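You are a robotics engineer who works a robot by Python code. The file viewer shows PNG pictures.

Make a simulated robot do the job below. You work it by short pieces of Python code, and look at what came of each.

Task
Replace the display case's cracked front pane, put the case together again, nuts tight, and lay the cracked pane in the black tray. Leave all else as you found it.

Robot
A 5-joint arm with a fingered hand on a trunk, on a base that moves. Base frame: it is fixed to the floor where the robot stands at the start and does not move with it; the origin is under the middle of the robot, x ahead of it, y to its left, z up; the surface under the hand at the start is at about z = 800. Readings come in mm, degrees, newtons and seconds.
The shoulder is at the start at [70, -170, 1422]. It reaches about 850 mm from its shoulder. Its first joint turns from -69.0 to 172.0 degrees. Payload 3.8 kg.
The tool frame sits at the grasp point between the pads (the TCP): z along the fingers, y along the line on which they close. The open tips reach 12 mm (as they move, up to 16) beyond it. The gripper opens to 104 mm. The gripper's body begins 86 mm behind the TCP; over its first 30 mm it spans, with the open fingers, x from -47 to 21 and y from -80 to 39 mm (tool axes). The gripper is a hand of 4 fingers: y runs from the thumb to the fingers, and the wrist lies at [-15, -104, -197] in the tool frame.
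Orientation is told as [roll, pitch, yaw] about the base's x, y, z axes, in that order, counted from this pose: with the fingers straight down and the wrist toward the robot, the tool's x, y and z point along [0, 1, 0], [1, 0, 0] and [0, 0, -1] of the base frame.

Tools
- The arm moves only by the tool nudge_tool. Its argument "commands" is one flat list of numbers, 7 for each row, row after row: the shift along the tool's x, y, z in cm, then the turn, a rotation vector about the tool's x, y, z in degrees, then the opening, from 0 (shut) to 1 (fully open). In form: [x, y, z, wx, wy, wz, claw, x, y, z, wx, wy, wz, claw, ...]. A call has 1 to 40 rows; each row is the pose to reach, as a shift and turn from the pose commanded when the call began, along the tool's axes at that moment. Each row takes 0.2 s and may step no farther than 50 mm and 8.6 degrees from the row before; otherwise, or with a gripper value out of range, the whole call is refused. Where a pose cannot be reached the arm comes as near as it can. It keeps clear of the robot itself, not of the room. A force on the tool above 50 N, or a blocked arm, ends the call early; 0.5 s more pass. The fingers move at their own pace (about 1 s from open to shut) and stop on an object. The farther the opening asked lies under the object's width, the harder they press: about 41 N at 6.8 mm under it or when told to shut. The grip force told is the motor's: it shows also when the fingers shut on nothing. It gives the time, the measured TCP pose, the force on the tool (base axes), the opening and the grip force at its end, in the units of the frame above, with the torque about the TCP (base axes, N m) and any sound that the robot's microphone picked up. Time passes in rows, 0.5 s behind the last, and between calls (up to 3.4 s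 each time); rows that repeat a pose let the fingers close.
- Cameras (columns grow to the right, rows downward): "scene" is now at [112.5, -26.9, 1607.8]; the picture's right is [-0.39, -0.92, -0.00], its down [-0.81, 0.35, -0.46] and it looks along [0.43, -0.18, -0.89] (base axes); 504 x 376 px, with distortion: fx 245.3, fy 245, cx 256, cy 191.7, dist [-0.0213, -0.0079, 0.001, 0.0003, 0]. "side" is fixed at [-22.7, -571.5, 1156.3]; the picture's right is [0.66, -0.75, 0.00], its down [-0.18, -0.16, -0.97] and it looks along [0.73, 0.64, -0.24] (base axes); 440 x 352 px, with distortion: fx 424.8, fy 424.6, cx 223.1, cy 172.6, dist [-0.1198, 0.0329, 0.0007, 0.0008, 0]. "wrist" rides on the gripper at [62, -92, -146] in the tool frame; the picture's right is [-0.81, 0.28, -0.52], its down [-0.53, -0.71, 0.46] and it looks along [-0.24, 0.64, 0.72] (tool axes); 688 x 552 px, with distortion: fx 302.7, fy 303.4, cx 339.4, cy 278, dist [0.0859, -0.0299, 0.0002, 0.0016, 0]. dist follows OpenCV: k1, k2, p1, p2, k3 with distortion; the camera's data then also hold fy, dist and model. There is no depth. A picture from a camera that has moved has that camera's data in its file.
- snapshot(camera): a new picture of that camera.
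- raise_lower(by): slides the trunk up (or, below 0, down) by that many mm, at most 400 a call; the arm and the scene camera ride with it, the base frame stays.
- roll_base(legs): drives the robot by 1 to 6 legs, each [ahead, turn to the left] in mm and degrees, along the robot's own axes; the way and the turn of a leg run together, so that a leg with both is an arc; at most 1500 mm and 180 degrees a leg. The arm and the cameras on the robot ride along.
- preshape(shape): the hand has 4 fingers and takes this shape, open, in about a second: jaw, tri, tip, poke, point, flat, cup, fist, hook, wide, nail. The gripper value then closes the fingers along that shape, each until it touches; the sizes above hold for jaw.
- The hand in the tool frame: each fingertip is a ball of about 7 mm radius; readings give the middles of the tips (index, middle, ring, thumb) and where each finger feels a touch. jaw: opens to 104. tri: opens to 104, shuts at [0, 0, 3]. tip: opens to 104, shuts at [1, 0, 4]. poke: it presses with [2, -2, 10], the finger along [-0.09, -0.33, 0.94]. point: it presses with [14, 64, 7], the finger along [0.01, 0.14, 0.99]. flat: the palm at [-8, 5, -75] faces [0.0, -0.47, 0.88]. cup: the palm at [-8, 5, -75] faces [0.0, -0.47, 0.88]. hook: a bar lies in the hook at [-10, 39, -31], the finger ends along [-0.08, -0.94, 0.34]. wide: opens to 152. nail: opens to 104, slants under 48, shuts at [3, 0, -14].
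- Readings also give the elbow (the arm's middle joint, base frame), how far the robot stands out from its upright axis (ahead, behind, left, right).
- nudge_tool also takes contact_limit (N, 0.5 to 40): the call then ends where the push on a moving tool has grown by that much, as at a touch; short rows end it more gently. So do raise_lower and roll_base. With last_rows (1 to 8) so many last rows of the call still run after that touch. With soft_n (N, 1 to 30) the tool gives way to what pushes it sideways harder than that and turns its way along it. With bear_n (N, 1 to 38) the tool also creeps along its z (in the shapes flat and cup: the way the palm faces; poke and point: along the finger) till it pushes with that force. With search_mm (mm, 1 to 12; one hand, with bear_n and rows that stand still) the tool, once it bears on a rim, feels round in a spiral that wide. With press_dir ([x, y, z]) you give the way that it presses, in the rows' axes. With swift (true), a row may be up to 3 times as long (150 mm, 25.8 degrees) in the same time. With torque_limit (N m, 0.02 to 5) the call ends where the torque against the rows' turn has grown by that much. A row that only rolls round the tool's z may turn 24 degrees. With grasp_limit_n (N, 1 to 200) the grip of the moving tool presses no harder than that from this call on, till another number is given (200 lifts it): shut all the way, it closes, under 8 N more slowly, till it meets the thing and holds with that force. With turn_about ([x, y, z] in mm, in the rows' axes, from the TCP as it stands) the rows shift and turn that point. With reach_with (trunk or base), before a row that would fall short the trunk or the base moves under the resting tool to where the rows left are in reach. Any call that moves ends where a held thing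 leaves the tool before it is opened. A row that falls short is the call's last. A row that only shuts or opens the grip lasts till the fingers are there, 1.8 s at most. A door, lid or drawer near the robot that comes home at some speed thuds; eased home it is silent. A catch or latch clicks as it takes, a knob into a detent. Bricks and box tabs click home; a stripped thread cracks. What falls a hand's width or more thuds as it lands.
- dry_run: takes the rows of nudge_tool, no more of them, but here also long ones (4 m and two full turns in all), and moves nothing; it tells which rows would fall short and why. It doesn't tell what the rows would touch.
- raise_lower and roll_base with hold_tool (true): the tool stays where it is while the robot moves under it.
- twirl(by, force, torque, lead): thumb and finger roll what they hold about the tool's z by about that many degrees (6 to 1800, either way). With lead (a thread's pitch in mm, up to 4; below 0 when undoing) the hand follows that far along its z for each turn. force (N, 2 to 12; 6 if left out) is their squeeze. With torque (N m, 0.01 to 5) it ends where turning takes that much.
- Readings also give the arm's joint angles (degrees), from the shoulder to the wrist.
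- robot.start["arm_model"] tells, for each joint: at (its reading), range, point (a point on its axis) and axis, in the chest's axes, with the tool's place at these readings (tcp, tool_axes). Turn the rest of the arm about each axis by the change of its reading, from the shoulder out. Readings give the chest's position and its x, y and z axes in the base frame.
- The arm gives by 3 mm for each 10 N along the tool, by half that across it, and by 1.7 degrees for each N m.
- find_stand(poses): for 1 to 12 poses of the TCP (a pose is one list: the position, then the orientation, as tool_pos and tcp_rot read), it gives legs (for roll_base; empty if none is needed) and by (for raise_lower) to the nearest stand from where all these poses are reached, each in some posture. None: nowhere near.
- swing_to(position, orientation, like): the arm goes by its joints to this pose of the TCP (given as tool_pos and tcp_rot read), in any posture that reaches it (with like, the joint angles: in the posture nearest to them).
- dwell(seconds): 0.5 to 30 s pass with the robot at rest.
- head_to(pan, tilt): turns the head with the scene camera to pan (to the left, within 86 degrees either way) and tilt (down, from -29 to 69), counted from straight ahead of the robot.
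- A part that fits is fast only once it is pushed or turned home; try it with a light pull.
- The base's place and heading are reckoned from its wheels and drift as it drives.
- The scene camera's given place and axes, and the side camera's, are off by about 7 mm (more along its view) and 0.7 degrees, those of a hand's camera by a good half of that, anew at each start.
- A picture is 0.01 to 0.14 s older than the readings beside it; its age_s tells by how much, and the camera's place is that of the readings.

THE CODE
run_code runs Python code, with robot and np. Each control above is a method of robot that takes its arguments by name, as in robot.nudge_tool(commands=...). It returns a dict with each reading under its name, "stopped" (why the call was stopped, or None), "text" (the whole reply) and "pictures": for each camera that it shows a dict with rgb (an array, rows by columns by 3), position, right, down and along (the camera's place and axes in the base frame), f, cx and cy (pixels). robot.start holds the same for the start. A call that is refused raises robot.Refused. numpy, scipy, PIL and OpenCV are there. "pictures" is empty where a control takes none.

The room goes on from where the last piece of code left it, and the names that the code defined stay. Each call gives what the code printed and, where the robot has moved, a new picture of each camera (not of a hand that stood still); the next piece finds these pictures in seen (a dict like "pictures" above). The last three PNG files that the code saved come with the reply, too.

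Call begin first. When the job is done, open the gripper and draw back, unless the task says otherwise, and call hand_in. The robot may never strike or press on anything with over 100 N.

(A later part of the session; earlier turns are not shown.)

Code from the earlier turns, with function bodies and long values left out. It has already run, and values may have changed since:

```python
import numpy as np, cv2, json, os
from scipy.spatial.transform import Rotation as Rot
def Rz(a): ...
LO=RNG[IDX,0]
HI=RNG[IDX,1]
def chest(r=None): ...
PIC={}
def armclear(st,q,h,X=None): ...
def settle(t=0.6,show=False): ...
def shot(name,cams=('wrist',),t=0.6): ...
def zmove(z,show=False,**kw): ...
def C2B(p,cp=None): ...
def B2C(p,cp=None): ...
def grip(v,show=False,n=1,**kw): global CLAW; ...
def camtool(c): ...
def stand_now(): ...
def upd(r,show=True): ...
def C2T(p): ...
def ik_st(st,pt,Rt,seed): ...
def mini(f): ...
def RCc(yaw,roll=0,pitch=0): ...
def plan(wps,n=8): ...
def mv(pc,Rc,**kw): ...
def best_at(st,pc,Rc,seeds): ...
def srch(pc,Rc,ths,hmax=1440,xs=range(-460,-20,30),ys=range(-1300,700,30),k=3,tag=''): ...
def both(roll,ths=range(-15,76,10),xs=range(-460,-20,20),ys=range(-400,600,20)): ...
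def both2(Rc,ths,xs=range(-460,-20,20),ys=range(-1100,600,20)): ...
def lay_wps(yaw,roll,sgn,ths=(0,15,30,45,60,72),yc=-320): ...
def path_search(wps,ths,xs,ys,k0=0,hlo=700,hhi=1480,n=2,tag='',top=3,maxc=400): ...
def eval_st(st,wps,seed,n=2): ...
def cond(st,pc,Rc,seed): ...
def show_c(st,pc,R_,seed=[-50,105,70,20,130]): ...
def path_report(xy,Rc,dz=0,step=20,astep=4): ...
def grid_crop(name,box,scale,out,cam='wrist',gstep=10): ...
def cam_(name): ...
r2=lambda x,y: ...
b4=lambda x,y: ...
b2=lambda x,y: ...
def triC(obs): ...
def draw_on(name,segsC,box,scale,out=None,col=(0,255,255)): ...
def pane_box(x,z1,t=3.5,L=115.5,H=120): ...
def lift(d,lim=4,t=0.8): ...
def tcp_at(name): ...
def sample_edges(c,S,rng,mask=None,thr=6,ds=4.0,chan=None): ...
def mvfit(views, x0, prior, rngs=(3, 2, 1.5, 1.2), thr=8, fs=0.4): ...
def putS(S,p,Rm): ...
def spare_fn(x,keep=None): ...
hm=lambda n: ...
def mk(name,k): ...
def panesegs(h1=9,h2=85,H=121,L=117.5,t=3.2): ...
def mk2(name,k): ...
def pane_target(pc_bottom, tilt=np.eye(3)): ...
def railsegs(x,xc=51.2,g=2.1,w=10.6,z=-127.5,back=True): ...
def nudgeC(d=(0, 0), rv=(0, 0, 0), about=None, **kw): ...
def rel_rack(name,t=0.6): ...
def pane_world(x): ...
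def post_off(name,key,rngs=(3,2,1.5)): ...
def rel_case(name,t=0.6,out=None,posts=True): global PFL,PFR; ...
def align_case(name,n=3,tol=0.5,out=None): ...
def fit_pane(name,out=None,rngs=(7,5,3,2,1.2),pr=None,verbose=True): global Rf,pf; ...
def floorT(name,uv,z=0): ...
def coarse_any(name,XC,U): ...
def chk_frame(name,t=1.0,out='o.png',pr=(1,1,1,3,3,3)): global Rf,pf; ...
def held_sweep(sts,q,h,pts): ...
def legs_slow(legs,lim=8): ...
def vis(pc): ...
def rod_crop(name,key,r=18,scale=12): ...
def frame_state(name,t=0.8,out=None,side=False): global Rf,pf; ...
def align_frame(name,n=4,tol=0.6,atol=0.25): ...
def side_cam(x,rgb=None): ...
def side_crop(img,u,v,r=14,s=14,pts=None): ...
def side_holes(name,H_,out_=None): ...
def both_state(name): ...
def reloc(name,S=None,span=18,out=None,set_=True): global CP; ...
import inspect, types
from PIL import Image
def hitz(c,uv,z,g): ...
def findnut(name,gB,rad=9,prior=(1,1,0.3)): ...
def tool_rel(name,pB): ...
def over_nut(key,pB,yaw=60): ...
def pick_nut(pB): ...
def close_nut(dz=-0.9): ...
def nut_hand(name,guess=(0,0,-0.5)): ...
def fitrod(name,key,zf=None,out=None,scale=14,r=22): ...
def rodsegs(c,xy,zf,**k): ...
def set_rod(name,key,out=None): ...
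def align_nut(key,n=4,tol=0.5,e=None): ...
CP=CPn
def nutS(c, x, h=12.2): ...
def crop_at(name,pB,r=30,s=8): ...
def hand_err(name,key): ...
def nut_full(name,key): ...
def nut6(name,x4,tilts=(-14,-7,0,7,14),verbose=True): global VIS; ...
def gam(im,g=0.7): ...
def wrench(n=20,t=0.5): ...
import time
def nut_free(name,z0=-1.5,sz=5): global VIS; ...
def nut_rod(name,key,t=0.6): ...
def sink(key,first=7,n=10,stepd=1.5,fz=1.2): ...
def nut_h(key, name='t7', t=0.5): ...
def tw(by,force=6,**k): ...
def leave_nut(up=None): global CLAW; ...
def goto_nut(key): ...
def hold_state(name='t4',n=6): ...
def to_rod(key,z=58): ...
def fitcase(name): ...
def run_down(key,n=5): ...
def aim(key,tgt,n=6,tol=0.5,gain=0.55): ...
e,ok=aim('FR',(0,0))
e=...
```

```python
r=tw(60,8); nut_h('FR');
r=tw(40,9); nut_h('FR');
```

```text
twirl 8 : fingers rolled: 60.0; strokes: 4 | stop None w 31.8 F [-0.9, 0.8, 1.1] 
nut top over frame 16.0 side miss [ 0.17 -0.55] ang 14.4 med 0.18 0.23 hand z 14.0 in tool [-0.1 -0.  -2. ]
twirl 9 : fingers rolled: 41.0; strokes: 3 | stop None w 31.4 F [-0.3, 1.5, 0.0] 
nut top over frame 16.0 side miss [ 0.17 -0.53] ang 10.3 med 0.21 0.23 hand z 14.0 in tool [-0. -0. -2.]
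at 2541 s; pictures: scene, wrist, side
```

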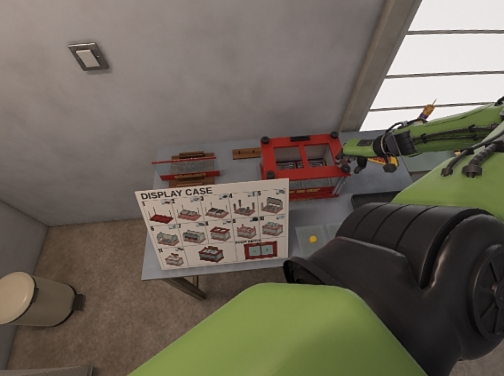

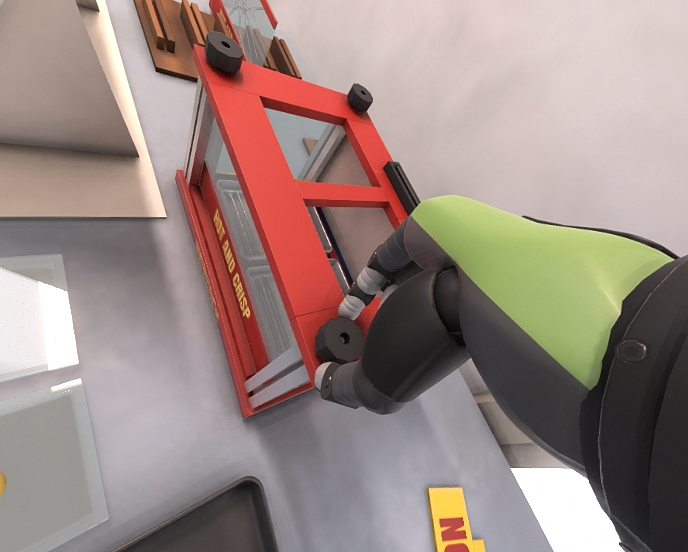

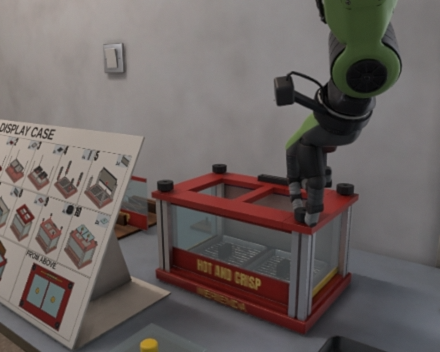

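```python
r=tw(20,8); nut_h('FR'); print(r.get('heard'))
r=tw(24,9); nut_h('FR'); print(r.get('heard'))
```

```text
twirl 8 : fingers rolled: 17.0; strokes: 2; stopped: it turns too hard, or the strokes slip, at about 0.12 N m | stop it turns too hard, or the strokes slip, at about 0.12 N m w 32.3 F [-1.6, -0.4, -0.5] 
nut top over frame 16.0 side miss [ 0.16 -0.49] ang 10.1 med 0.14 0.2 hand z 14.0 in tool [ 0.  0. -2.]
None
twirl 9 : fingers rolled: 22.0; strokes: 2 | stop None w 29.0 F [0.6, -0.6, 1.0] 
nut top over frame 15.9 side miss [ 0.17 -0.55] ang 9.5 med 0.22 0.21 hand z 14.0 in tool [-0. -0. -2.]
None
at 2556 s; pictures: scene, wrist, side
```

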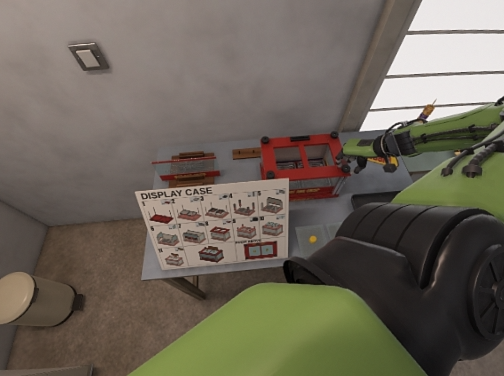

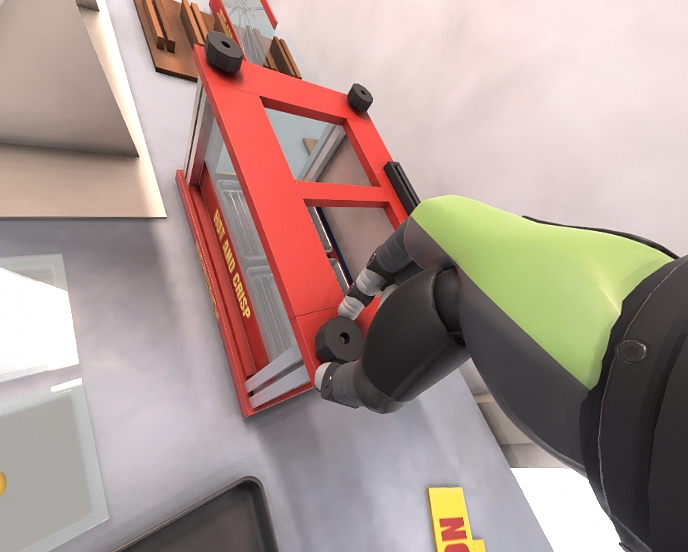

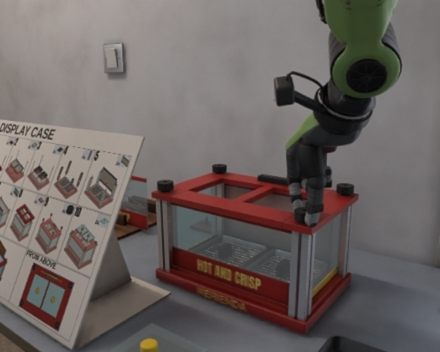

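```python
leave_nut(up=1476-chest()[0][2]-12)
a=np.hstack([PIC[n]['wrist']['rgb'] for n in ['lidR_grasp','lidR_park']]); b=np.hstack([PIC[n]['wrist']['rgb'] for n in ['lidL_grasp','lidL_park']])
Image.fromarray(np.vstack([a,b])).save('a.png')
for n in ['l1','lidR_grasp','l2','l3','lidR_park','l4','lidL_grasp','lidL_park']:
    r_=PIC[n]['r']; print(n,r_['tool_pos'],r_['tcp_rot'],r_['width'],r_['shape'],r_['robot x, y, heading'])
```

```text
z [ -74.9 -123.    24.2] F [0.08, -0.02, 0.03] M [-0.01, 0.01, -0.01] 
  z [ -74.6 -122.1   54.3] F [0.17, -0.02, 0.15] M [-0.03, -0.06, -0.02] 
l1 [511.4, -231.0, 978.9] [0.2, 0.0, 40.3] 44.6 tri [-135.4, -36.7, 35.9]
lidR_grasp [511.7, -231.2, 977.6] [0.3, -0.1, 40.2] 12.0 tri [-135.4, -36.7, 35.9]
l2 [511.7, -232.2, 1017.6] [0.2, -0.1, 40.3] 11.3 tri [-135.4, -36.7, 35.9]
l3 [270.1, -316.7, 845.7] [0.1, 0.2, 40.4] 11.8 tri [-135.4, -36.7, 35.9]
lidR_park [267.7, -317.1, 824.0] [0.2, 0.2, 40.4] 10.8 tri [-135.4, -36.7, 35.9]
l4 [503.1, -121.1, 978.0] [0.2, -0.3, 40.1] 47.0 tri [-135.4, -36.7, 35.9]
lidL_grasp [503.0, -121.2, 977.8] [0.2, -0.3, 40.1] 13.5 tri [-135.4, -36.7, 35.9]
lidL_park [257.5, -206.9, 823.1] [0.2, -0.4, 40.5] 13.3 tri [-135.4, -36.7, 35.9]
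at 2562 s; pictures: scene, wrist, side, a.png
```

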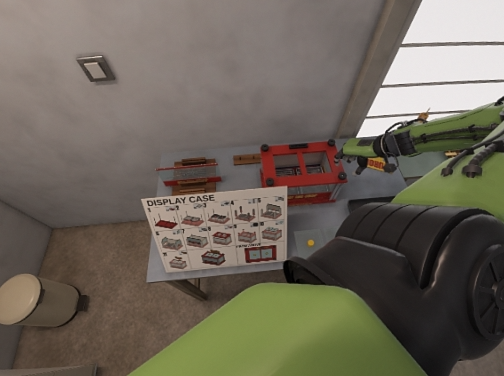

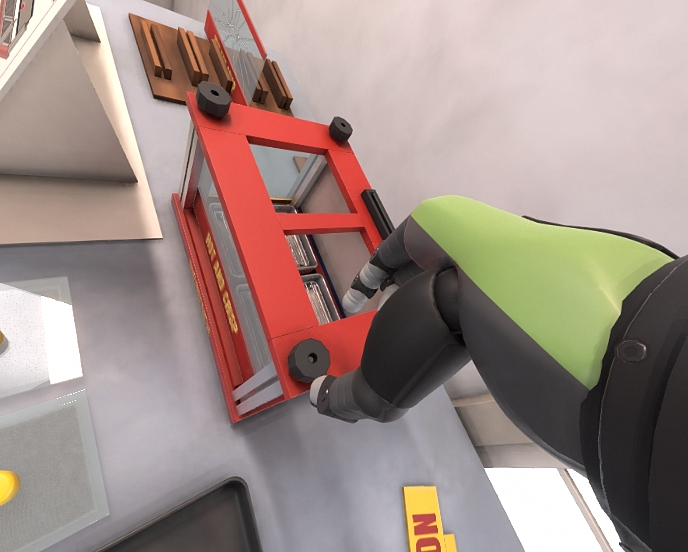

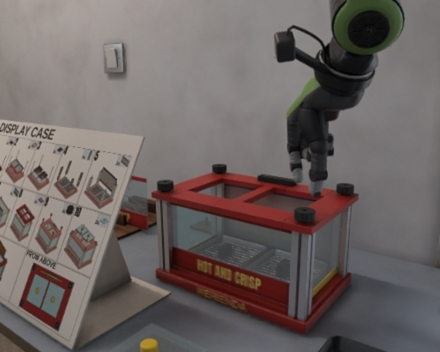

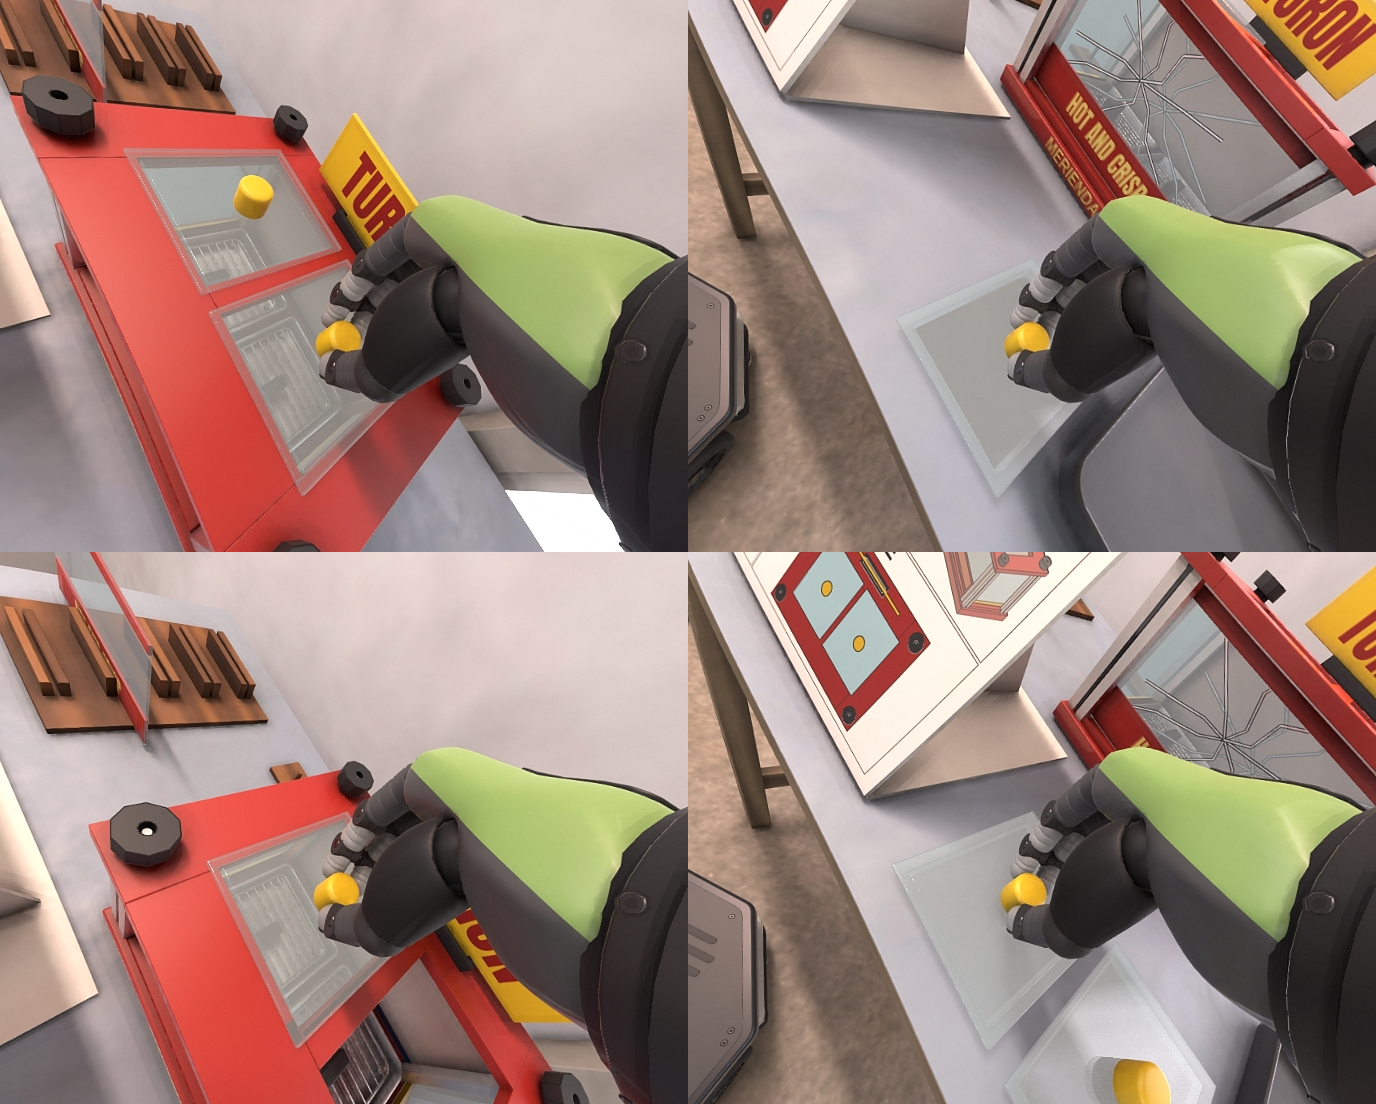

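```python
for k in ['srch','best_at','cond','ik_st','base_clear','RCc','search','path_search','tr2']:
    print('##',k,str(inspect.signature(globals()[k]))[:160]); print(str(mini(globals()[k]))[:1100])
am=robot.start['arm_model']; print(am)
```

```text
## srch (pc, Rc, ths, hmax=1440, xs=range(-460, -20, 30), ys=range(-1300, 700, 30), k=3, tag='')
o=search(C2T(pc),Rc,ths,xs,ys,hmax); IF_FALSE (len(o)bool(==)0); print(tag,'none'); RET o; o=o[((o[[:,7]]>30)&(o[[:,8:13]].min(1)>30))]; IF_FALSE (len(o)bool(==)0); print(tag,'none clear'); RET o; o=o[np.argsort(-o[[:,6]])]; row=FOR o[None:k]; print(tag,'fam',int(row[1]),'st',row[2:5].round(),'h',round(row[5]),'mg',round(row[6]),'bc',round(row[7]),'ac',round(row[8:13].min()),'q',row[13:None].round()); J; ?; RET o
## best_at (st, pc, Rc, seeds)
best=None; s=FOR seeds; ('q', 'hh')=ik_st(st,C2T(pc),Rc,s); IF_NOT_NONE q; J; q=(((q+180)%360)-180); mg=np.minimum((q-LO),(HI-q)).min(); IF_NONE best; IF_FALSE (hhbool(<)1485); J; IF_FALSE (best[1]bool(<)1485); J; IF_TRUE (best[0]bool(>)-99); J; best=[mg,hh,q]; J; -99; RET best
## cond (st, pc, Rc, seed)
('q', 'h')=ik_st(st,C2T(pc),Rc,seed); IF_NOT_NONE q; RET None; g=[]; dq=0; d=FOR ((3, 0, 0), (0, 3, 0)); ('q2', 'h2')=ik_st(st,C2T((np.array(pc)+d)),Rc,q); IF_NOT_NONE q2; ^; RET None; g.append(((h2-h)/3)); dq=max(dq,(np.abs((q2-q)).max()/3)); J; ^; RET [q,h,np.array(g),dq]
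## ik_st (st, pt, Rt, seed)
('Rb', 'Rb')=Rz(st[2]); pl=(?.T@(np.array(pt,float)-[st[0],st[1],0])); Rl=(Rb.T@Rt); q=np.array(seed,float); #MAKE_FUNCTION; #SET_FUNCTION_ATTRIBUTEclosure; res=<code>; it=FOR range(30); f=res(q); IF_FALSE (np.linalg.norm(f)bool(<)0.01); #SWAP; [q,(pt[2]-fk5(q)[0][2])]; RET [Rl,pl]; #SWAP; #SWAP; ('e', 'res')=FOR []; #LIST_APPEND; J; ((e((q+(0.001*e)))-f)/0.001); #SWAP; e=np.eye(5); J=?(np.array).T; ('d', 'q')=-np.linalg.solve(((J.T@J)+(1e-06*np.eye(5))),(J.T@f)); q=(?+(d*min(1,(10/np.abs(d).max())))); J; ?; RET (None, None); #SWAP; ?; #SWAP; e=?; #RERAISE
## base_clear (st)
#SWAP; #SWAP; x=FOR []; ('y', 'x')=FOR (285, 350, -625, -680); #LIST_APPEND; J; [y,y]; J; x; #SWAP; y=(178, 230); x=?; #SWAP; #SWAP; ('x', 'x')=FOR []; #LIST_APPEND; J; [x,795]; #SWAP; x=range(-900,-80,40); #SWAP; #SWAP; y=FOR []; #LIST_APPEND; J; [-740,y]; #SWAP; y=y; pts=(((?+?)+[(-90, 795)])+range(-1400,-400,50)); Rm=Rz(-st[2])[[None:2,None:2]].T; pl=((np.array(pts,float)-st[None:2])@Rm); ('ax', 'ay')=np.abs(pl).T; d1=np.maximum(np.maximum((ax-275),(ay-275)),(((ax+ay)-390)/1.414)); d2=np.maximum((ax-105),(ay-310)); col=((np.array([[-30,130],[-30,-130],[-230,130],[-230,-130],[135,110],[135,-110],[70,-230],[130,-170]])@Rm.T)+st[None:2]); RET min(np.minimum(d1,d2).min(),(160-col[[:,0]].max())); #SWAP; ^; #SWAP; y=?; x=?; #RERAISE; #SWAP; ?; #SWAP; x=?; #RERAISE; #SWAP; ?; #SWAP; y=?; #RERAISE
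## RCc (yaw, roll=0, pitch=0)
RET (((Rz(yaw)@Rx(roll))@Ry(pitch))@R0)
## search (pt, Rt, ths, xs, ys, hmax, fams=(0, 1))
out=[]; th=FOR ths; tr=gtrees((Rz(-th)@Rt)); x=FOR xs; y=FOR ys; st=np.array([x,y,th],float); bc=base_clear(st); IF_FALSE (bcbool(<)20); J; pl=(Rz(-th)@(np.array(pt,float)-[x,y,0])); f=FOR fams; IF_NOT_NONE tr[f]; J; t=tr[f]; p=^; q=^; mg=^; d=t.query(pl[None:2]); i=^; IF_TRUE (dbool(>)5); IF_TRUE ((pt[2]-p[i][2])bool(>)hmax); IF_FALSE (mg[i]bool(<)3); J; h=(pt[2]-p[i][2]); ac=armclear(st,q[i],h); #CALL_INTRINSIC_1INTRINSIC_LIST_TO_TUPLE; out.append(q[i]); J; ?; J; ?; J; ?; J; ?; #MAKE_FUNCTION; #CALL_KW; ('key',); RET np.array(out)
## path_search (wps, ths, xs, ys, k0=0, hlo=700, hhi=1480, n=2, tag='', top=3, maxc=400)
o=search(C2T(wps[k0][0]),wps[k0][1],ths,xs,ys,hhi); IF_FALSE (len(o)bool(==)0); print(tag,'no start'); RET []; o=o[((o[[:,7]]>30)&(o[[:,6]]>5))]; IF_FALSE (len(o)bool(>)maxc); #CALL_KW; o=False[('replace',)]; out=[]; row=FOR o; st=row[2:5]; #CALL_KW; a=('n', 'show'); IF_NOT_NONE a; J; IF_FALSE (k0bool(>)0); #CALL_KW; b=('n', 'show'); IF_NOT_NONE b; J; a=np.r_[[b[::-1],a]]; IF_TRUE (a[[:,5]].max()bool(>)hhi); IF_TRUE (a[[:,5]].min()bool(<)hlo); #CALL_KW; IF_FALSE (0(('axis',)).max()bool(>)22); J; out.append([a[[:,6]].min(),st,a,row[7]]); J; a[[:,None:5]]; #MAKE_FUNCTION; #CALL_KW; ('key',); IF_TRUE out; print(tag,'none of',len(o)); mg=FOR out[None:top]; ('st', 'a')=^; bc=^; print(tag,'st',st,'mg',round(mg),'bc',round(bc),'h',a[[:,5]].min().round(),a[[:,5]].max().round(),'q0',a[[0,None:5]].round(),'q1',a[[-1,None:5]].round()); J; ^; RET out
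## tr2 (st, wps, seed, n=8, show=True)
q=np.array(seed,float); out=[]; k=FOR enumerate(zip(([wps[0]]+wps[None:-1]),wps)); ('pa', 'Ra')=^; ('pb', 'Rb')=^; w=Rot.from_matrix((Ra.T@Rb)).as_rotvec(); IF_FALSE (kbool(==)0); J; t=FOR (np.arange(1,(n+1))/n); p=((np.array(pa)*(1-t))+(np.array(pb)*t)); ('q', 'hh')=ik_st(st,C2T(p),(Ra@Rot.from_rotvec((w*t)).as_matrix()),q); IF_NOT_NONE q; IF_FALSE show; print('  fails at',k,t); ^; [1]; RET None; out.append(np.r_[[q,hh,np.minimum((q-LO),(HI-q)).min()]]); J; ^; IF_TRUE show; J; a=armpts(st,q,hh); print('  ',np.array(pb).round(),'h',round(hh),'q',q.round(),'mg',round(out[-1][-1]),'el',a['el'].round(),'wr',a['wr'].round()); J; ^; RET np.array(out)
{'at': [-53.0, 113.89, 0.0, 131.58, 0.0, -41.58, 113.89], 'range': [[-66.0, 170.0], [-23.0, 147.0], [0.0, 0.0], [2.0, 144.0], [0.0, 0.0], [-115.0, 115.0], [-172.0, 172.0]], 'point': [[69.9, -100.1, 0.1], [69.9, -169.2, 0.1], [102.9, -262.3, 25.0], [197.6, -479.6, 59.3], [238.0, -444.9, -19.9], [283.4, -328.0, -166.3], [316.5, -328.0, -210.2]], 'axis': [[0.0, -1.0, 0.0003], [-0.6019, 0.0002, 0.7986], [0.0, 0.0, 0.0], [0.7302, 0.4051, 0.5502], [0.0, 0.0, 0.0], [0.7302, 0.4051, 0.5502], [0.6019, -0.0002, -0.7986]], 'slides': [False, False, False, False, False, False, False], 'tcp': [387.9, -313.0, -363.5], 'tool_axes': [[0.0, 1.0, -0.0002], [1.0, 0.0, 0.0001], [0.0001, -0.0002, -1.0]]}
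at 2562 s; pictures: none, as the robot has not moved
```

```python
def PU(psi,dl=0,rl=0):
    a,d=np.radians([psi,dl])
    z=np.array([np.cos(a)*np.cos(d),np.sin(a)*np.cos(d),-np.sin(d)]); y=np.array([-np.cos(a)*np.sin(d),-np.sin(a)*np.sin(d),-np.cos(d)])
    return np.c_[np.cross(y,z),y,z]@Rz(rl)
t0=time.time()
ths=range(-45,91,15)
for nm,pc,psis in [('B',(-105,0,3),(-45,0,45)),('caseR',(0,-150,3),(90,)),('A',(-45,-480,-159),(45,90)),('X',(73,-52,47),(0,))]:
    for psi in psis:
        srch(np.array(pc,float),PU(psi),ths,hmax=1480,xs=range(-500,-20,40),ys=range(-1200,700,40),k=2,tag='%s psi%d'%(nm,psi))
print(time.time()-t0)
```

```text
B psi-45 none clear
B psi0 none clear
B psi45 fam 1 st [-260. -680.   90.] h 1403 mg 58 bc 128 ac 84 q [  -8.   47.   76.  -36. -114.]
B psi45 fam 1 st [-300. -640.   90.] h 1430 mg 56 bc 130 ac 81 q [ -10.   49.   66.  -25. -112.]
caseR psi90 fam 0 st [-140. -680.   60.] h 1140 mg 34 bc 31 ac 264 q [-32. 110.  99.  16. -87.]
caseR psi90 fam 0 st [-220. -640.   60.] h 1111 mg 34 bc 59 ac 264 q [-32. 110.  80.  35. -88.]
A psi45 fam 1 st [ -180. -1160.    90.] h 1223 mg 56 bc 110 ac 575 q [ -10.   49.   83.  -42. -112.]
A psi45 fam 1 st [ -140. -1200.    90.] h 1188 mg 54 bc 70 ac 575 q [  -4.   45.   90.  -53. -118.]
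A psi90 fam 0 st [-260. -800.   45.] h 928 mg 35 bc 135 ac 576 q [-31. 112.  80.  48. -94.]
A psi90 fam 0 st [ -220. -1000.    60.] h 959 mg 35 bc 146 ac 575 q [-31. 111.  91.  24. -86.]
X psi0 fam 1 st [-260. -440.   75.] h 1420 mg 63 bc 125 ac 76 q [ -2.  52.  65. -52. -98.]
X psi0 fam 1 st [-260. -320.   60.] h 1410 mg 63 bc 186 ac 76 q [  -0.   49.   73.  -49. -109.]
8.306621551513672
at 2562 s; pictures: none, as the robot has not moved
```

```python
t0=time.time()
ths=range(-45,106,15)
kw=dict(hmax=1470,xs=range(-500,-20,40),ys=range(-1240,700,40),k=2)
for ro in (0,-25,-45):
    o=srch(np.array([73,50 if ro else -36,60.]),RCc(0,ro),ths,tag='final ro%d'%ro,**kw)
    if len(o):
        for f in (0,1):
            oo=o[o[:,1]==f]
            if len(oo): print('    fam',f,oo[0,2:8].round(),oo[0,13:].round())
for psi in (25,90):
    o=srch(np.array([-55,-490,-159.]),PU(psi),ths,tag='A psi%d'%psi,**kw)
for yw,pc in ((-26,(76,-366,-152)),(0,(-50,-440,-152)),(90,(-14,-460,-152)),(30,(40,-400,-152))):
    o=srch(np.array(pc,float),RCc(yw),ths,tag='slide yaw%d'%yw,**kw)
    if len(o):
        for f in (0,1):
            oo=o[o[:,1]==f]
            if len(oo): print('    fam',f,oo[0,2:8].round(),oo[0,13:].round())
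print(time.time()-t0)
```

```text
final ro0 fam 1 st [-220. -400.   45.] h 1403 mg 44 bc 131 ac 152 q [ 40.  26.  60. -71.  34.]
final ro0 fam 1 st [-260. -400.   45.] h 1340 mg 44 bc 159 ac 152 q [ 52.  27.  50. -71.  28.]
    fam 0 [-140.  160.   60. 1445.   13.   64.] [-53.  65.  18.  37. 115.]
    fam 1 [-220. -400.   45. 1403.   44.  131.] [ 40.  26.  60. -71.  34.]
final ro-25 fam 1 st [-180.  160.   15.] h 1425 mg 52 bc 103 ac 93 q [ 37.  29.  56. -58.  -4.]
final ro-25 fam 1 st [-180.   40.   30.] h 1443 mg 47 bc 142 ac 91 q [ 22.  36.  71. -68.  15.]
    fam 1 [-180.  160.   15. 1425.   52.  103.] [ 37.  29.  56. -58.  -4.]
final ro-45 fam 1 st [-180.  240.   30.] h 1397 mg 58 bc 58 ac 72 q [ 15.  52.  62. -57.   9.]
final ro-45 fam 1 st [-140.  280.   30.] h 1454 mg 57 bc 30 ac 90 q [  5.  54.  59. -48.  18.]
    fam 0 [-140.   80.   45. 1450.   40.   88.] [-10.  56.  82. -75.  39.]
    fam 1 [-180.  240.   30. 1397.   58.   58.] [ 15.  52.  62. -57.   9.]
A psi25 fam 1 st [ -300. -1120.    90.] h 1224 mg 63 bc 130 ac 559 q [  -2.   51.   65.  -44. -104.]
A psi25 fam 1 st [ -220. -1240.   105.] h 1222 mg 60 bc 165 ac 557 q [ -3.  53.  62. -52. -94.]
A psi90 fam 0 st [ -180. -1160.   105.] h 1285 mg 36 bc 136 ac 580 q [ -30.   56.   43.   32. -116.]
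A psi90 fam 0 st [ -140. -1200.   105.] h 1284 mg 36 bc 96 ac 583 q [ -30.   56.   54.   22. -116.]
slide yaw-26 fam 1 st [-180. -440.   30.] h 1292 mg 53 bc 85 ac 375 q [ 25.  30.  60. -62.  49.]
slide yaw-26 fam 1 st [-140. -440.   30.] h 1310 mg 51 bc 57 ac 377 q [ 17.  30.  69. -64.  53.]
    fam 1 [-180. -440.   30. 1292.   53.   85.] [ 25.  30.  60. -62.  49.]
slide yaw0 fam 1 st [-140. -960.   90.] h 1436 mg 58 bc 70 ac 431 q [ -8.  37.  63. -56.  95.]
slide yaw0 fam 1 st [-180. -760.   60.] h 1381 mg 57 bc 91 ac 431 q [ -9.  35.  83. -58.  71.]
    fam 0 [-100. -160.   45. 1343.   22.   48.] [-44.  56.  28.  31.  91.]
    fam 1 [-140. -960.   90. 1436.   58.   70.] [ -8.  37.  63. -56.  95.]
slide yaw90 fam 0 st [-260. -680.   45.] h 963 mg 23 bc 142 ac 546 q [-43. 124.  55.  66.  90.]
slide yaw90 fam 0 st [-180. -760.   45.] h 1053 mg 22 bc 82 ac 546 q [-43. 125.  85.  36.  91.]
    fam 0 [-260. -680.   45.  963.   23.  142.] [-43. 124.  55.  66.  90.]
slide yaw30 fam 1 st [ -140. -1160.    75.] h 1081 mg 42 bc 60 ac 461 q [ 60.  29.  44. -72.  24.]
slide yaw30 fam 1 st [ -140. -1040.    60.] h 1200 mg 41 bc 66 ac 458 q [ 44.  18.  55. -65.  22.]
    fam 0 [-180. -480.   75. 1364.   23.   73.] [-43.  55.  33.  26.  90.]
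    fam 1 [ -140. -1160.    75.  1081.    42.    60.] [ 60.  29.  44. -72.  24.]
12.246608972549438
at 2562 s; pictures: none, as the robot has not moved
```

```python
CPn=CP.copy()
CP=np.array([505.3,-175.8,962.1,5.3]); x=reloc('lidR_grasp',span=3,set_=False); CP=x.copy()
im=Image.fromarray(PIC['lidR_grasp']['wrist']['rgb']).crop((110,135,370,330)).resize((1300,975),Image.BICUBIC); im.save('a.png')
def rect(cx,cy,a,b,z,yaw=0):
    P=np.array([[-a,-b,0],[a,-b,0],[a,b,0],[-a,b,0]],float)@Rz(yaw).T+[cx,cy,z]
    return [(P[i],P[(i+1)%4]) for i in range(4)]
S=rect(0,54.7,54,49,3)+rect(0,-54.7,54,49,3)
draw_on('lidR_grasp',S,(110,135,410,510),4,'b.png')
CP=CPn
```

```text
lidR_grasp case [ 504.59 -177.21  960.54    5.37] med 0.29 284 shift [-0.7 -1.4 -1.6  0.1]
at 2562 s; pictures: a.png, b.png
```

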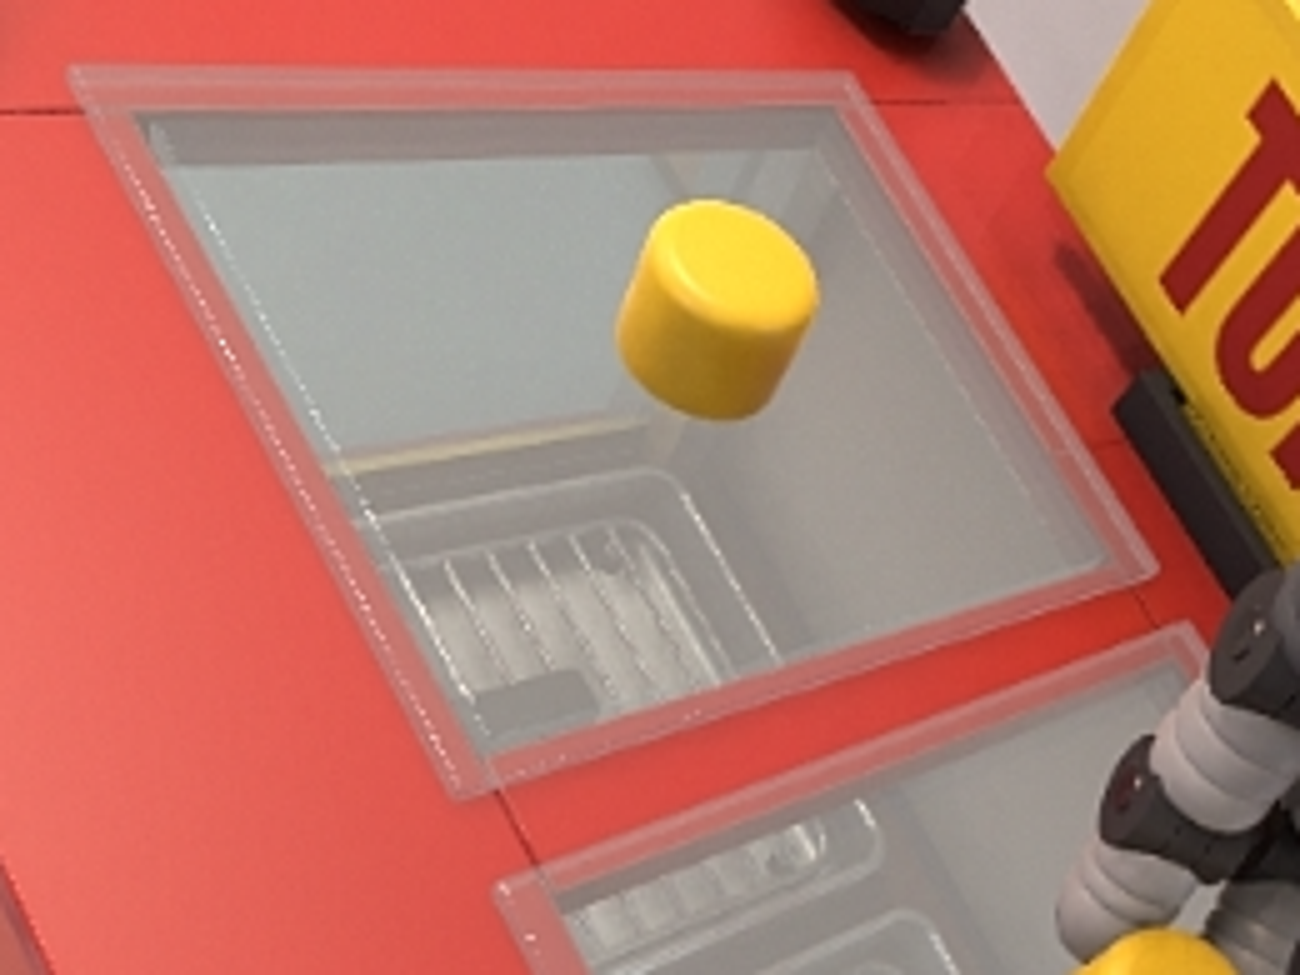

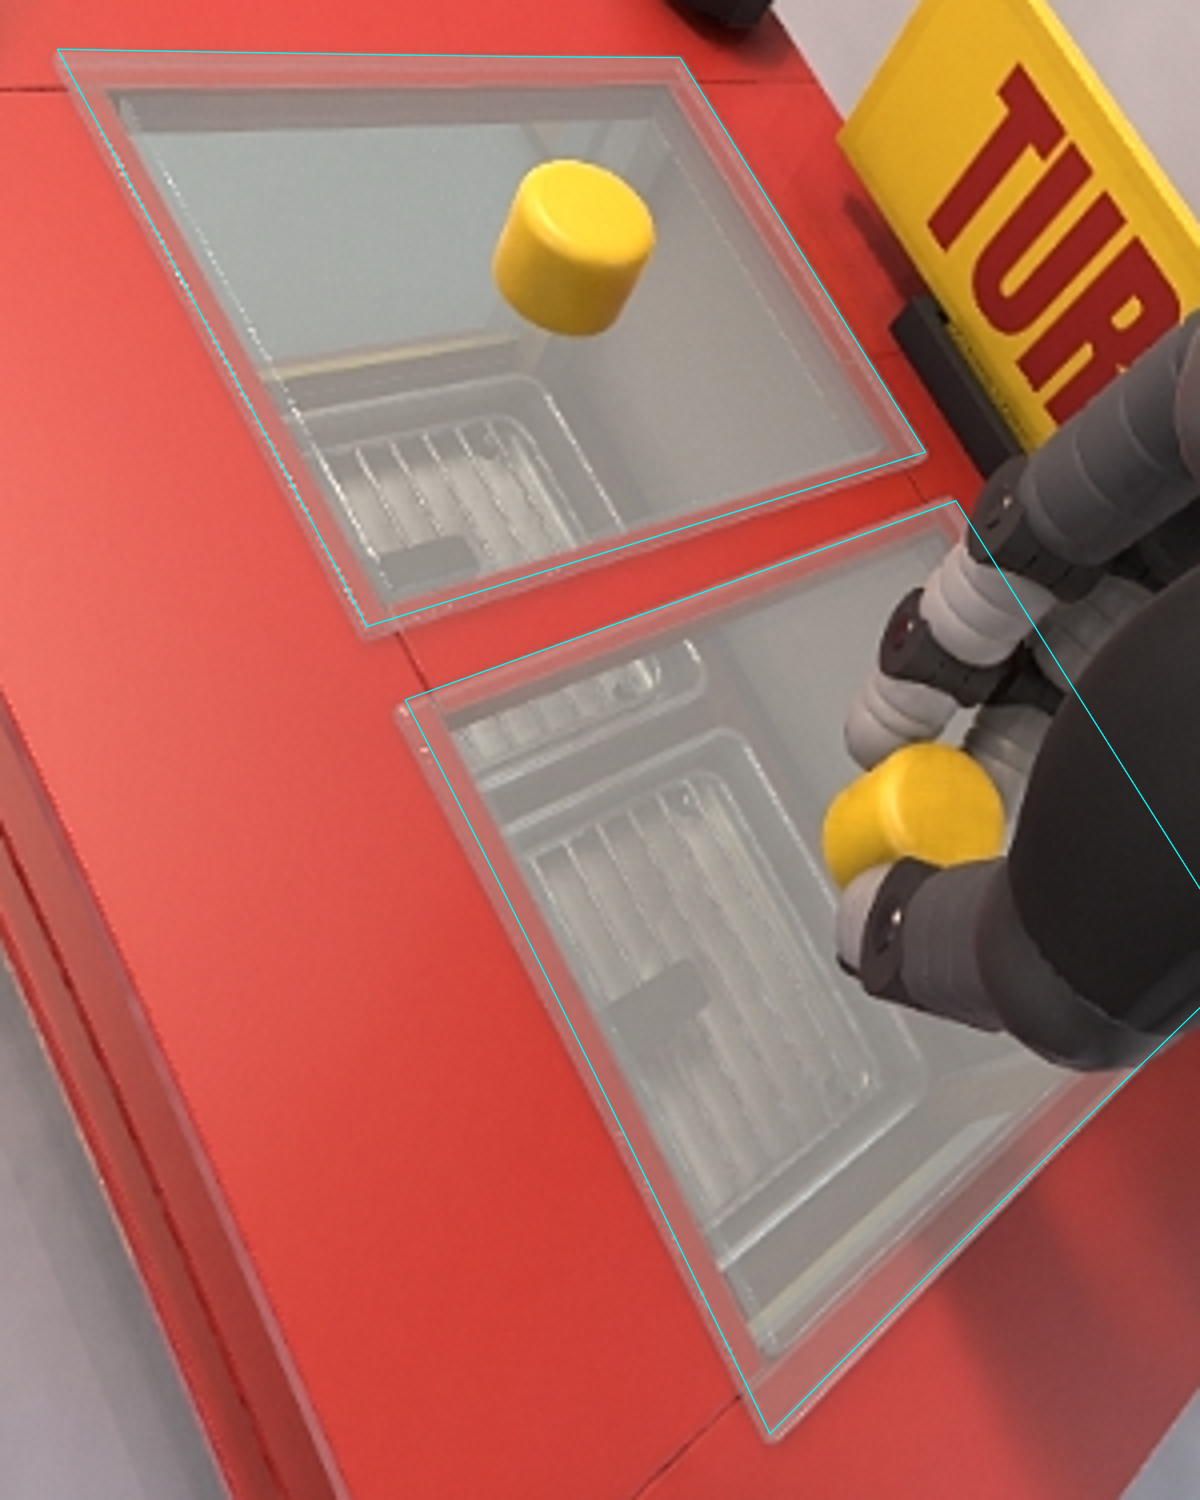

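```python
r=upd(robot.preshape(shape='tri'),False); CLAW=1.0
grip(0.42); settle(.5)
z,ac=path_report((-250,-118),RCc(35)); print(z.round())
print(show_c(stand_now(),np.array([-250,-118,-138.]),RCc(35)),show_c(stand_now(),np.array([-250,-7,-138.]),RCc(35)))
print(show_c(stand_now(),np.array([0,-55,16.]),RCc(35)),show_c(stand_now(),np.array([0,55,16.]),RCc(35)))
```

```text
path z 54.0 -64.0 54.0 -64.0 sheet [418. 248. 168. 206. 189.] mg 10 q [-55.  55.  87.   7.  51.]
[ 54.  39.  24.  11.  -3. -15. -27. -40. -52. -64.]
h1402 g0.5 mg11 ac166 bc102 h1355 g0.9 mg11 ac55 bc102
h1378 g0.9 mg13 ac124 bc102 h1338 g0.8 mg14 ac51 bc102
at 2566 s; pictures: scene, wrist, side
```

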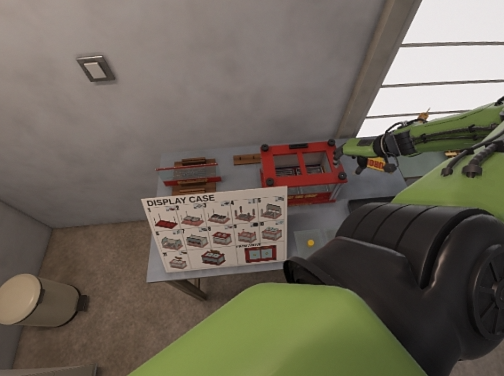

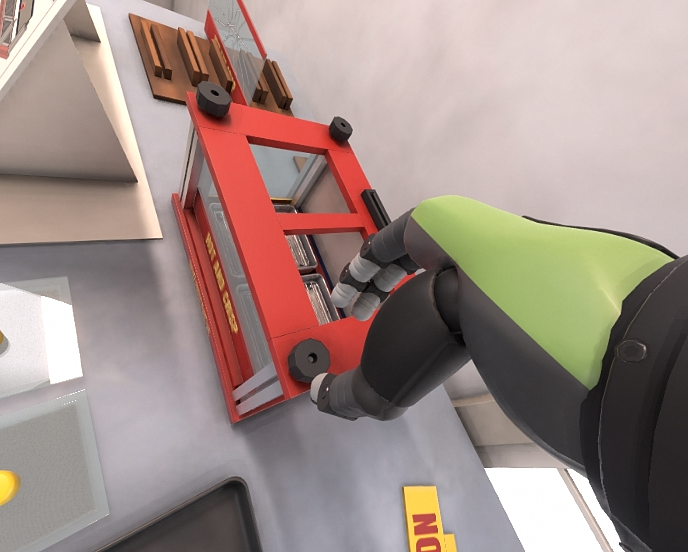

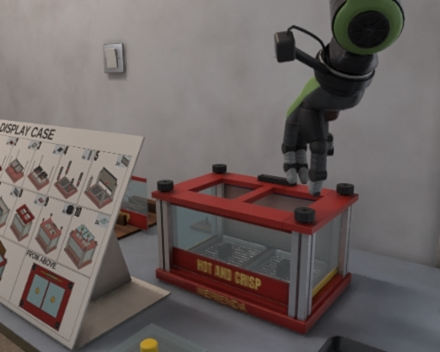

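```python
st=stand_now()
for yw in (35,60):
    print('yaw',yw)
    for y in (-120,-60,-20,20):
        row=[]
        for x in (-250,-200,-170,-145,-120,-90,-50,0):
            q,h=ik_st(st,C2T(np.array([x,y,0.])),RCc(yw),[-56,85,90,12,65])
            row.append('%4.0f/%3.0f/%2.0f'%(1480-h,armclear(st,q,1480).min(),np.minimum(q-LO,HI-q).min()) if q is not None else ' none')
        print(y,' '.join(row))
```

```text
yaw 35
-120  -60/174/11  -33/169/11  -15/167/12    0/168/12   16/169/12   37/175/12   67/193/13  111/227/13
-60  -43/120/11  -15/111/11    2/108/12   17/107/12   32/110/12   51/121/13   78/145/13  117/183/13
-20  -22/ 88/11    6/ 76/11   23/ 70/12   37/ 70/12   51/ 76/13   68/ 91/13   92/119/13  127/156/14
20    9/ 68/11   37/ 48/12   52/ 40/12   64/ 43/13   76/ 53/13   90/ 64/13  111/ 91/14  142/138/14
yaw 60
-120  -18/179/ 2    1/172/ 4   16/170/ 6   30/170/ 7   45/174/ 8   66/185/ 9  100/208/10  154/245/12
-60   -8/125/ 3   10/114/ 5   24/110/ 6   36/111/ 7   51/117/ 8   70/131/10  101/160/11  149/198/13
-20    7/ 93/ 3   24/ 77/ 6   36/ 72/ 7   48/ 75/ 8   62/ 83/ 9   80/102/11  109/130/12  155/173/15
20   28/ 71/ 4   44/ 46/ 7   55/ 41/ 8   66/ 46/ 9   78/ 59/11   96/ 74/12  123/103/14  168/156/16
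at 2566 s; pictures: none, as the robot has not moved
```

```python
def route(pts,yaw,lim=3,minac=30):
    for xy in pts:
        z,ac=path_report(xy,RCc(yaw)); assert ac.min()>minac
        mv(xy,RCc(yaw),contact_limit=lim)
route([(-70,-30),(-175,-30),(-250,-118)],35)
zmove(862,contact_limit=3); settle(.5)
shot('L1')
S=rect(-250,-118,54,49,-151)
draw_on('L1',S,(0,0,688,552),2,'a.png');
```

```text
path z 54.0 54.0 71.0 71.0 sheet [418. 193. 109. 132. 118.] mg 11 q [-53.  92.  99.  -5.  87.]
at [-70.3 -31.7  70.1] q [-53.  91.  98.  -5.  87.] h 1476 F [0.1, -0.5, 0.9]
path z 70.0 10.0 70.0 10.0 sheet [418. 176.  78. 128. 101.] mg 12 q [-54.  71. 106. -13.  67.]
at [-173.6  -30.8   12.1] q [-54.  71. 106. -12.  67.] h 1478 F [0.0, 0.1, 0.0]
path z 12.0 -62.0 12.0 -62.0 sheet [422. 180.  81. 141. 102.] mg 11 q [-55.  55.  88.   6.  51.]
at [-248.7 -115.3  -61.7] q [-55.  55.  88.   6.  51.] h 1478 F [-0.4, 0.2, 0.9]
at 2587 s; pictures: scene, wrist, side, a.png
```

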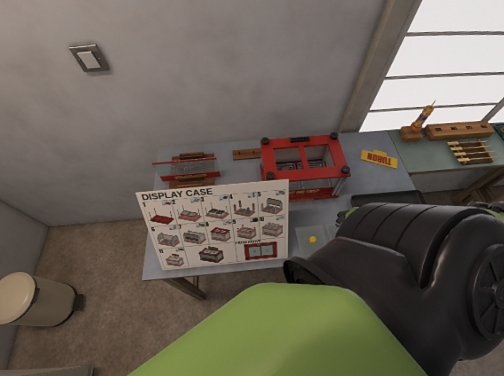

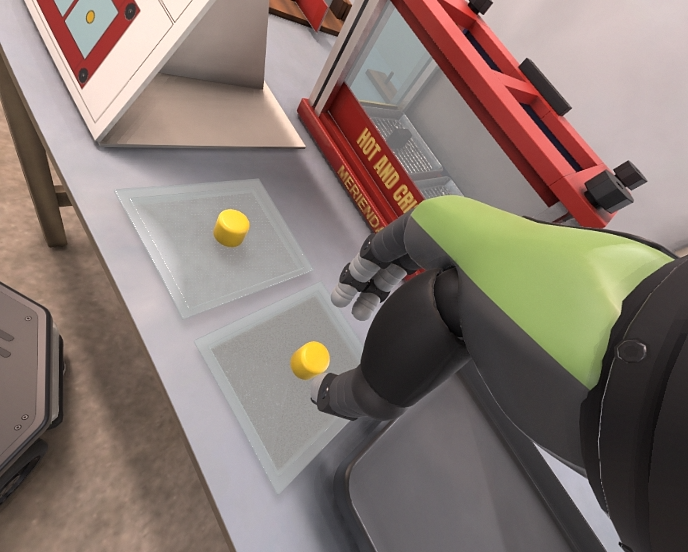

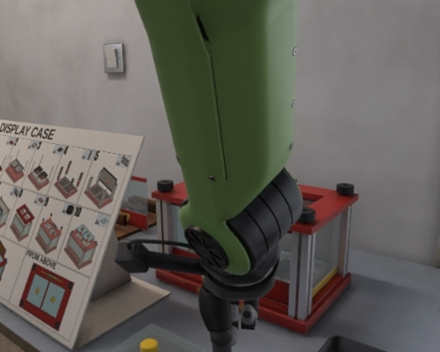

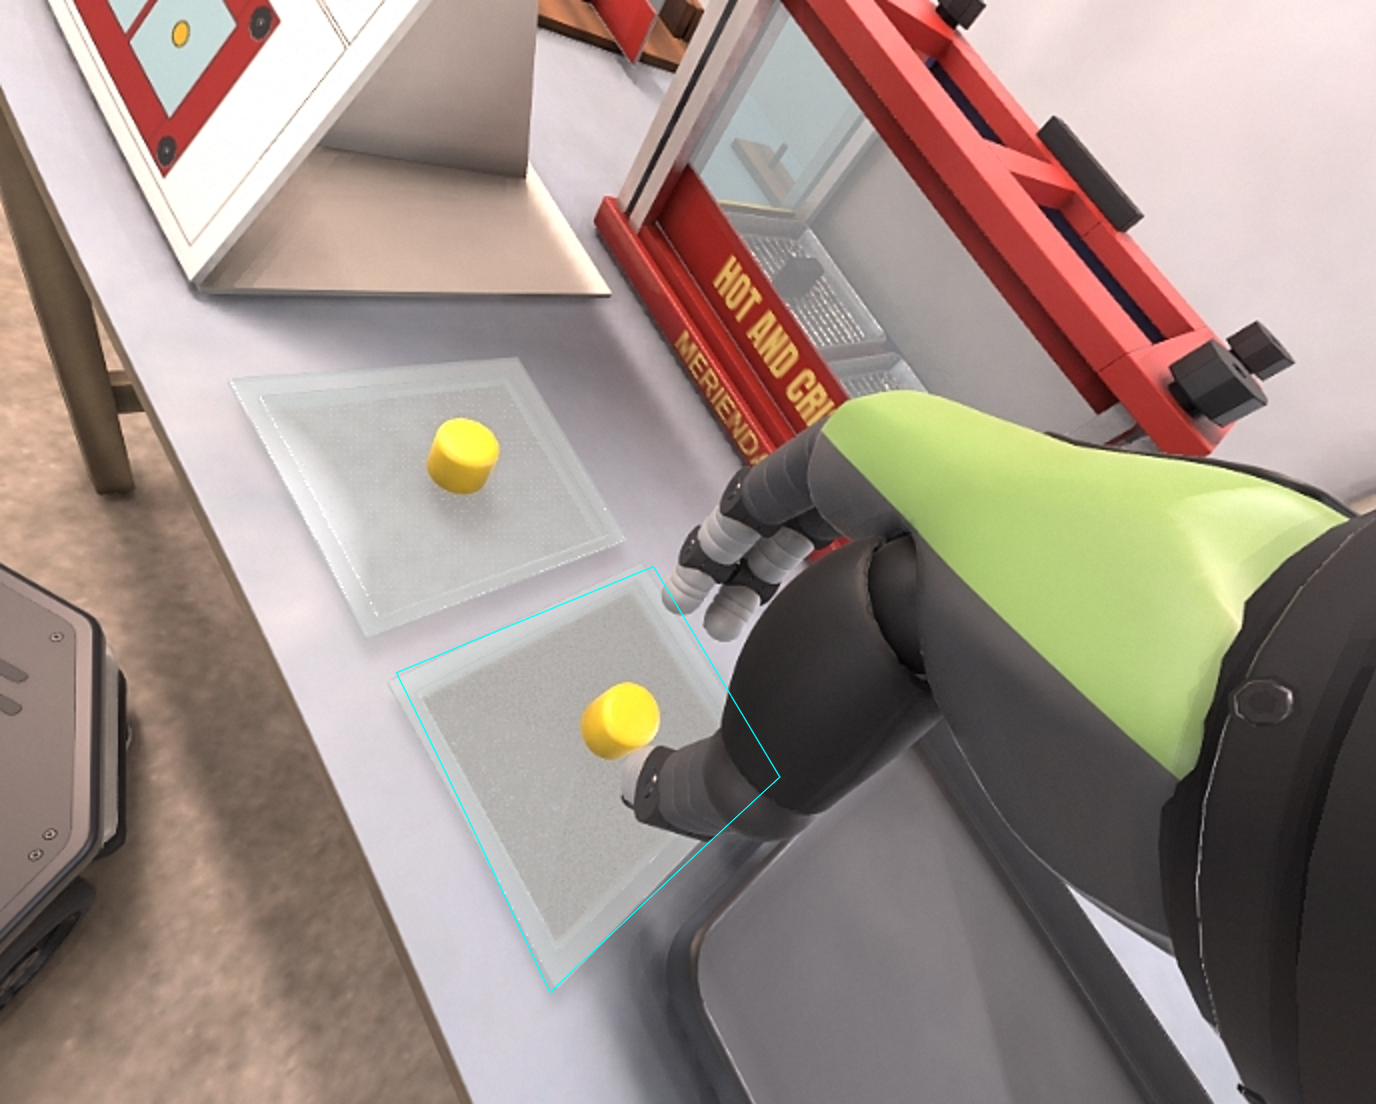

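```python
LA,LB_,LT,KR,KZ=54.0,49.0,3.0,10.7,20.0
def lidS(c,x,knob=True):
    Rm=Rot.from_rotvec(np.radians([x[4],x[5],0])).as_matrix()@Rz(x[3])
    cl=Rm.T@(c['position']-x[:3]); S=[]
    P=np.array([[-LA,-LB_],[LA,-LB_],[LA,LB_],[-LA,LB_]])
    nrm=np.array([[0,-1],[1,0],[0,1],[-1,0]])
    for i in range(4):
        z=0 if (cl[:2]-P[i])@nrm[i]>0 else LT
        S.append((np.r_[P[i],z],np.r_[P[(i+1)%4],z]))
    if knob:
        ph=np.arctan2(-cl[1],-cl[0])
        t=ph+np.linspace(-1.2,1.2,6); A=np.c_[(KR-0.5)*np.cos(t),(KR-0.5)*np.sin(t),np.full(6,KZ-0.5)]; S+=list(zip(A[:-1],A[1:]))
        t=ph+np.pi+np.linspace(-1.3,1.3,6); A=np.c_[(KR-0.3)*np.cos(t),(KR-0.3)*np.sin(t),np.full(6,LT+0.3)]; S+=list(zip(A[:-1],A[1:]))
        for s in (1,-1):
            n=KR*np.array([np.cos(ph+s*np.pi/2),np.sin(ph+s*np.pi/2)]); S.append((np.r_[n,5],np.r_[n,18]))
    return np.array(S)@Rm.T+x[:3]
def lidfit(name,x0,pr=(3,3,1,2,1,1),rngs=(4,3,2,1.2),out=None,thr=4,box=(150,200,460,520)):
    c=cam_(name); m=hm(name)
    x,med,E,sd=mvfit([(c,lambda x:lidS(c,x),m)],x0,pr,rngs=rngs,thr=thr)
    if out: draw_on(name,[(B2C(a),B2C(b)) for a,b in lidS(c,x)],box,4,out)
    return x,med,len(E[0]),sd
xl,med,n,sd=lidfit('L1',np.r_[C2B([-251,-118,0])[:2],808,CP[3],0,0],out='a.png'); print(B2C(xl[:3]),xl[3:]-[CP[3],0,0],med,n,sd.round(2))
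for nme,yy in (('lidR_grasp',-54.7),('lidL_grasp',54.7)):
    CPn=CP.copy(); CP=np.array([505,-176.5,961.5,5.35]); xc=reloc(nme,span=3,set_=False); CP=xc.copy()
    x,med,n,sd=lidfit(nme,np.r_[C2B([0,yy,0]),CP[3],0,0],out='b.png'); p,R=camtool(PIC[nme]['wrist'])
    print(nme,B2C(x[:3]).round(2),(x[3:]-[CP[3],0,0]).round(2),round(med,2),n,'in tool',(R.T@(x[:3]-p)).round(1)); CP=CPn
```

```text
[-249.55 -116.81 -156.21] [ 2.63 -1.02  0.9 ] 0.16543601676434688 82 [0.09 0.06 0.18 0.1  0.34 0.23]
lidR_grasp case [ 504.6  -177.23  960.53    5.38] med 0.3 289 shift [-0.4 -0.7 -1.   0. ]
lidR_grasp [ -1.17 -54.82   1.67] [0.86 0.06 0.  ] 0.08 69 in tool [ 0.5 -1.2 15.7]
lidL_grasp case [ 505.84 -176.03  959.62    5.49] med 0.25 186 shift [ 0.8  0.5 -1.9  0.1]
lidL_grasp [-1.13 53.9   2.19] [-0.49  0.17  0.01] 0.07 67 in tool [ 1.7 -2.  15.7]
at 2587 s; pictures: a.png, b.png
```

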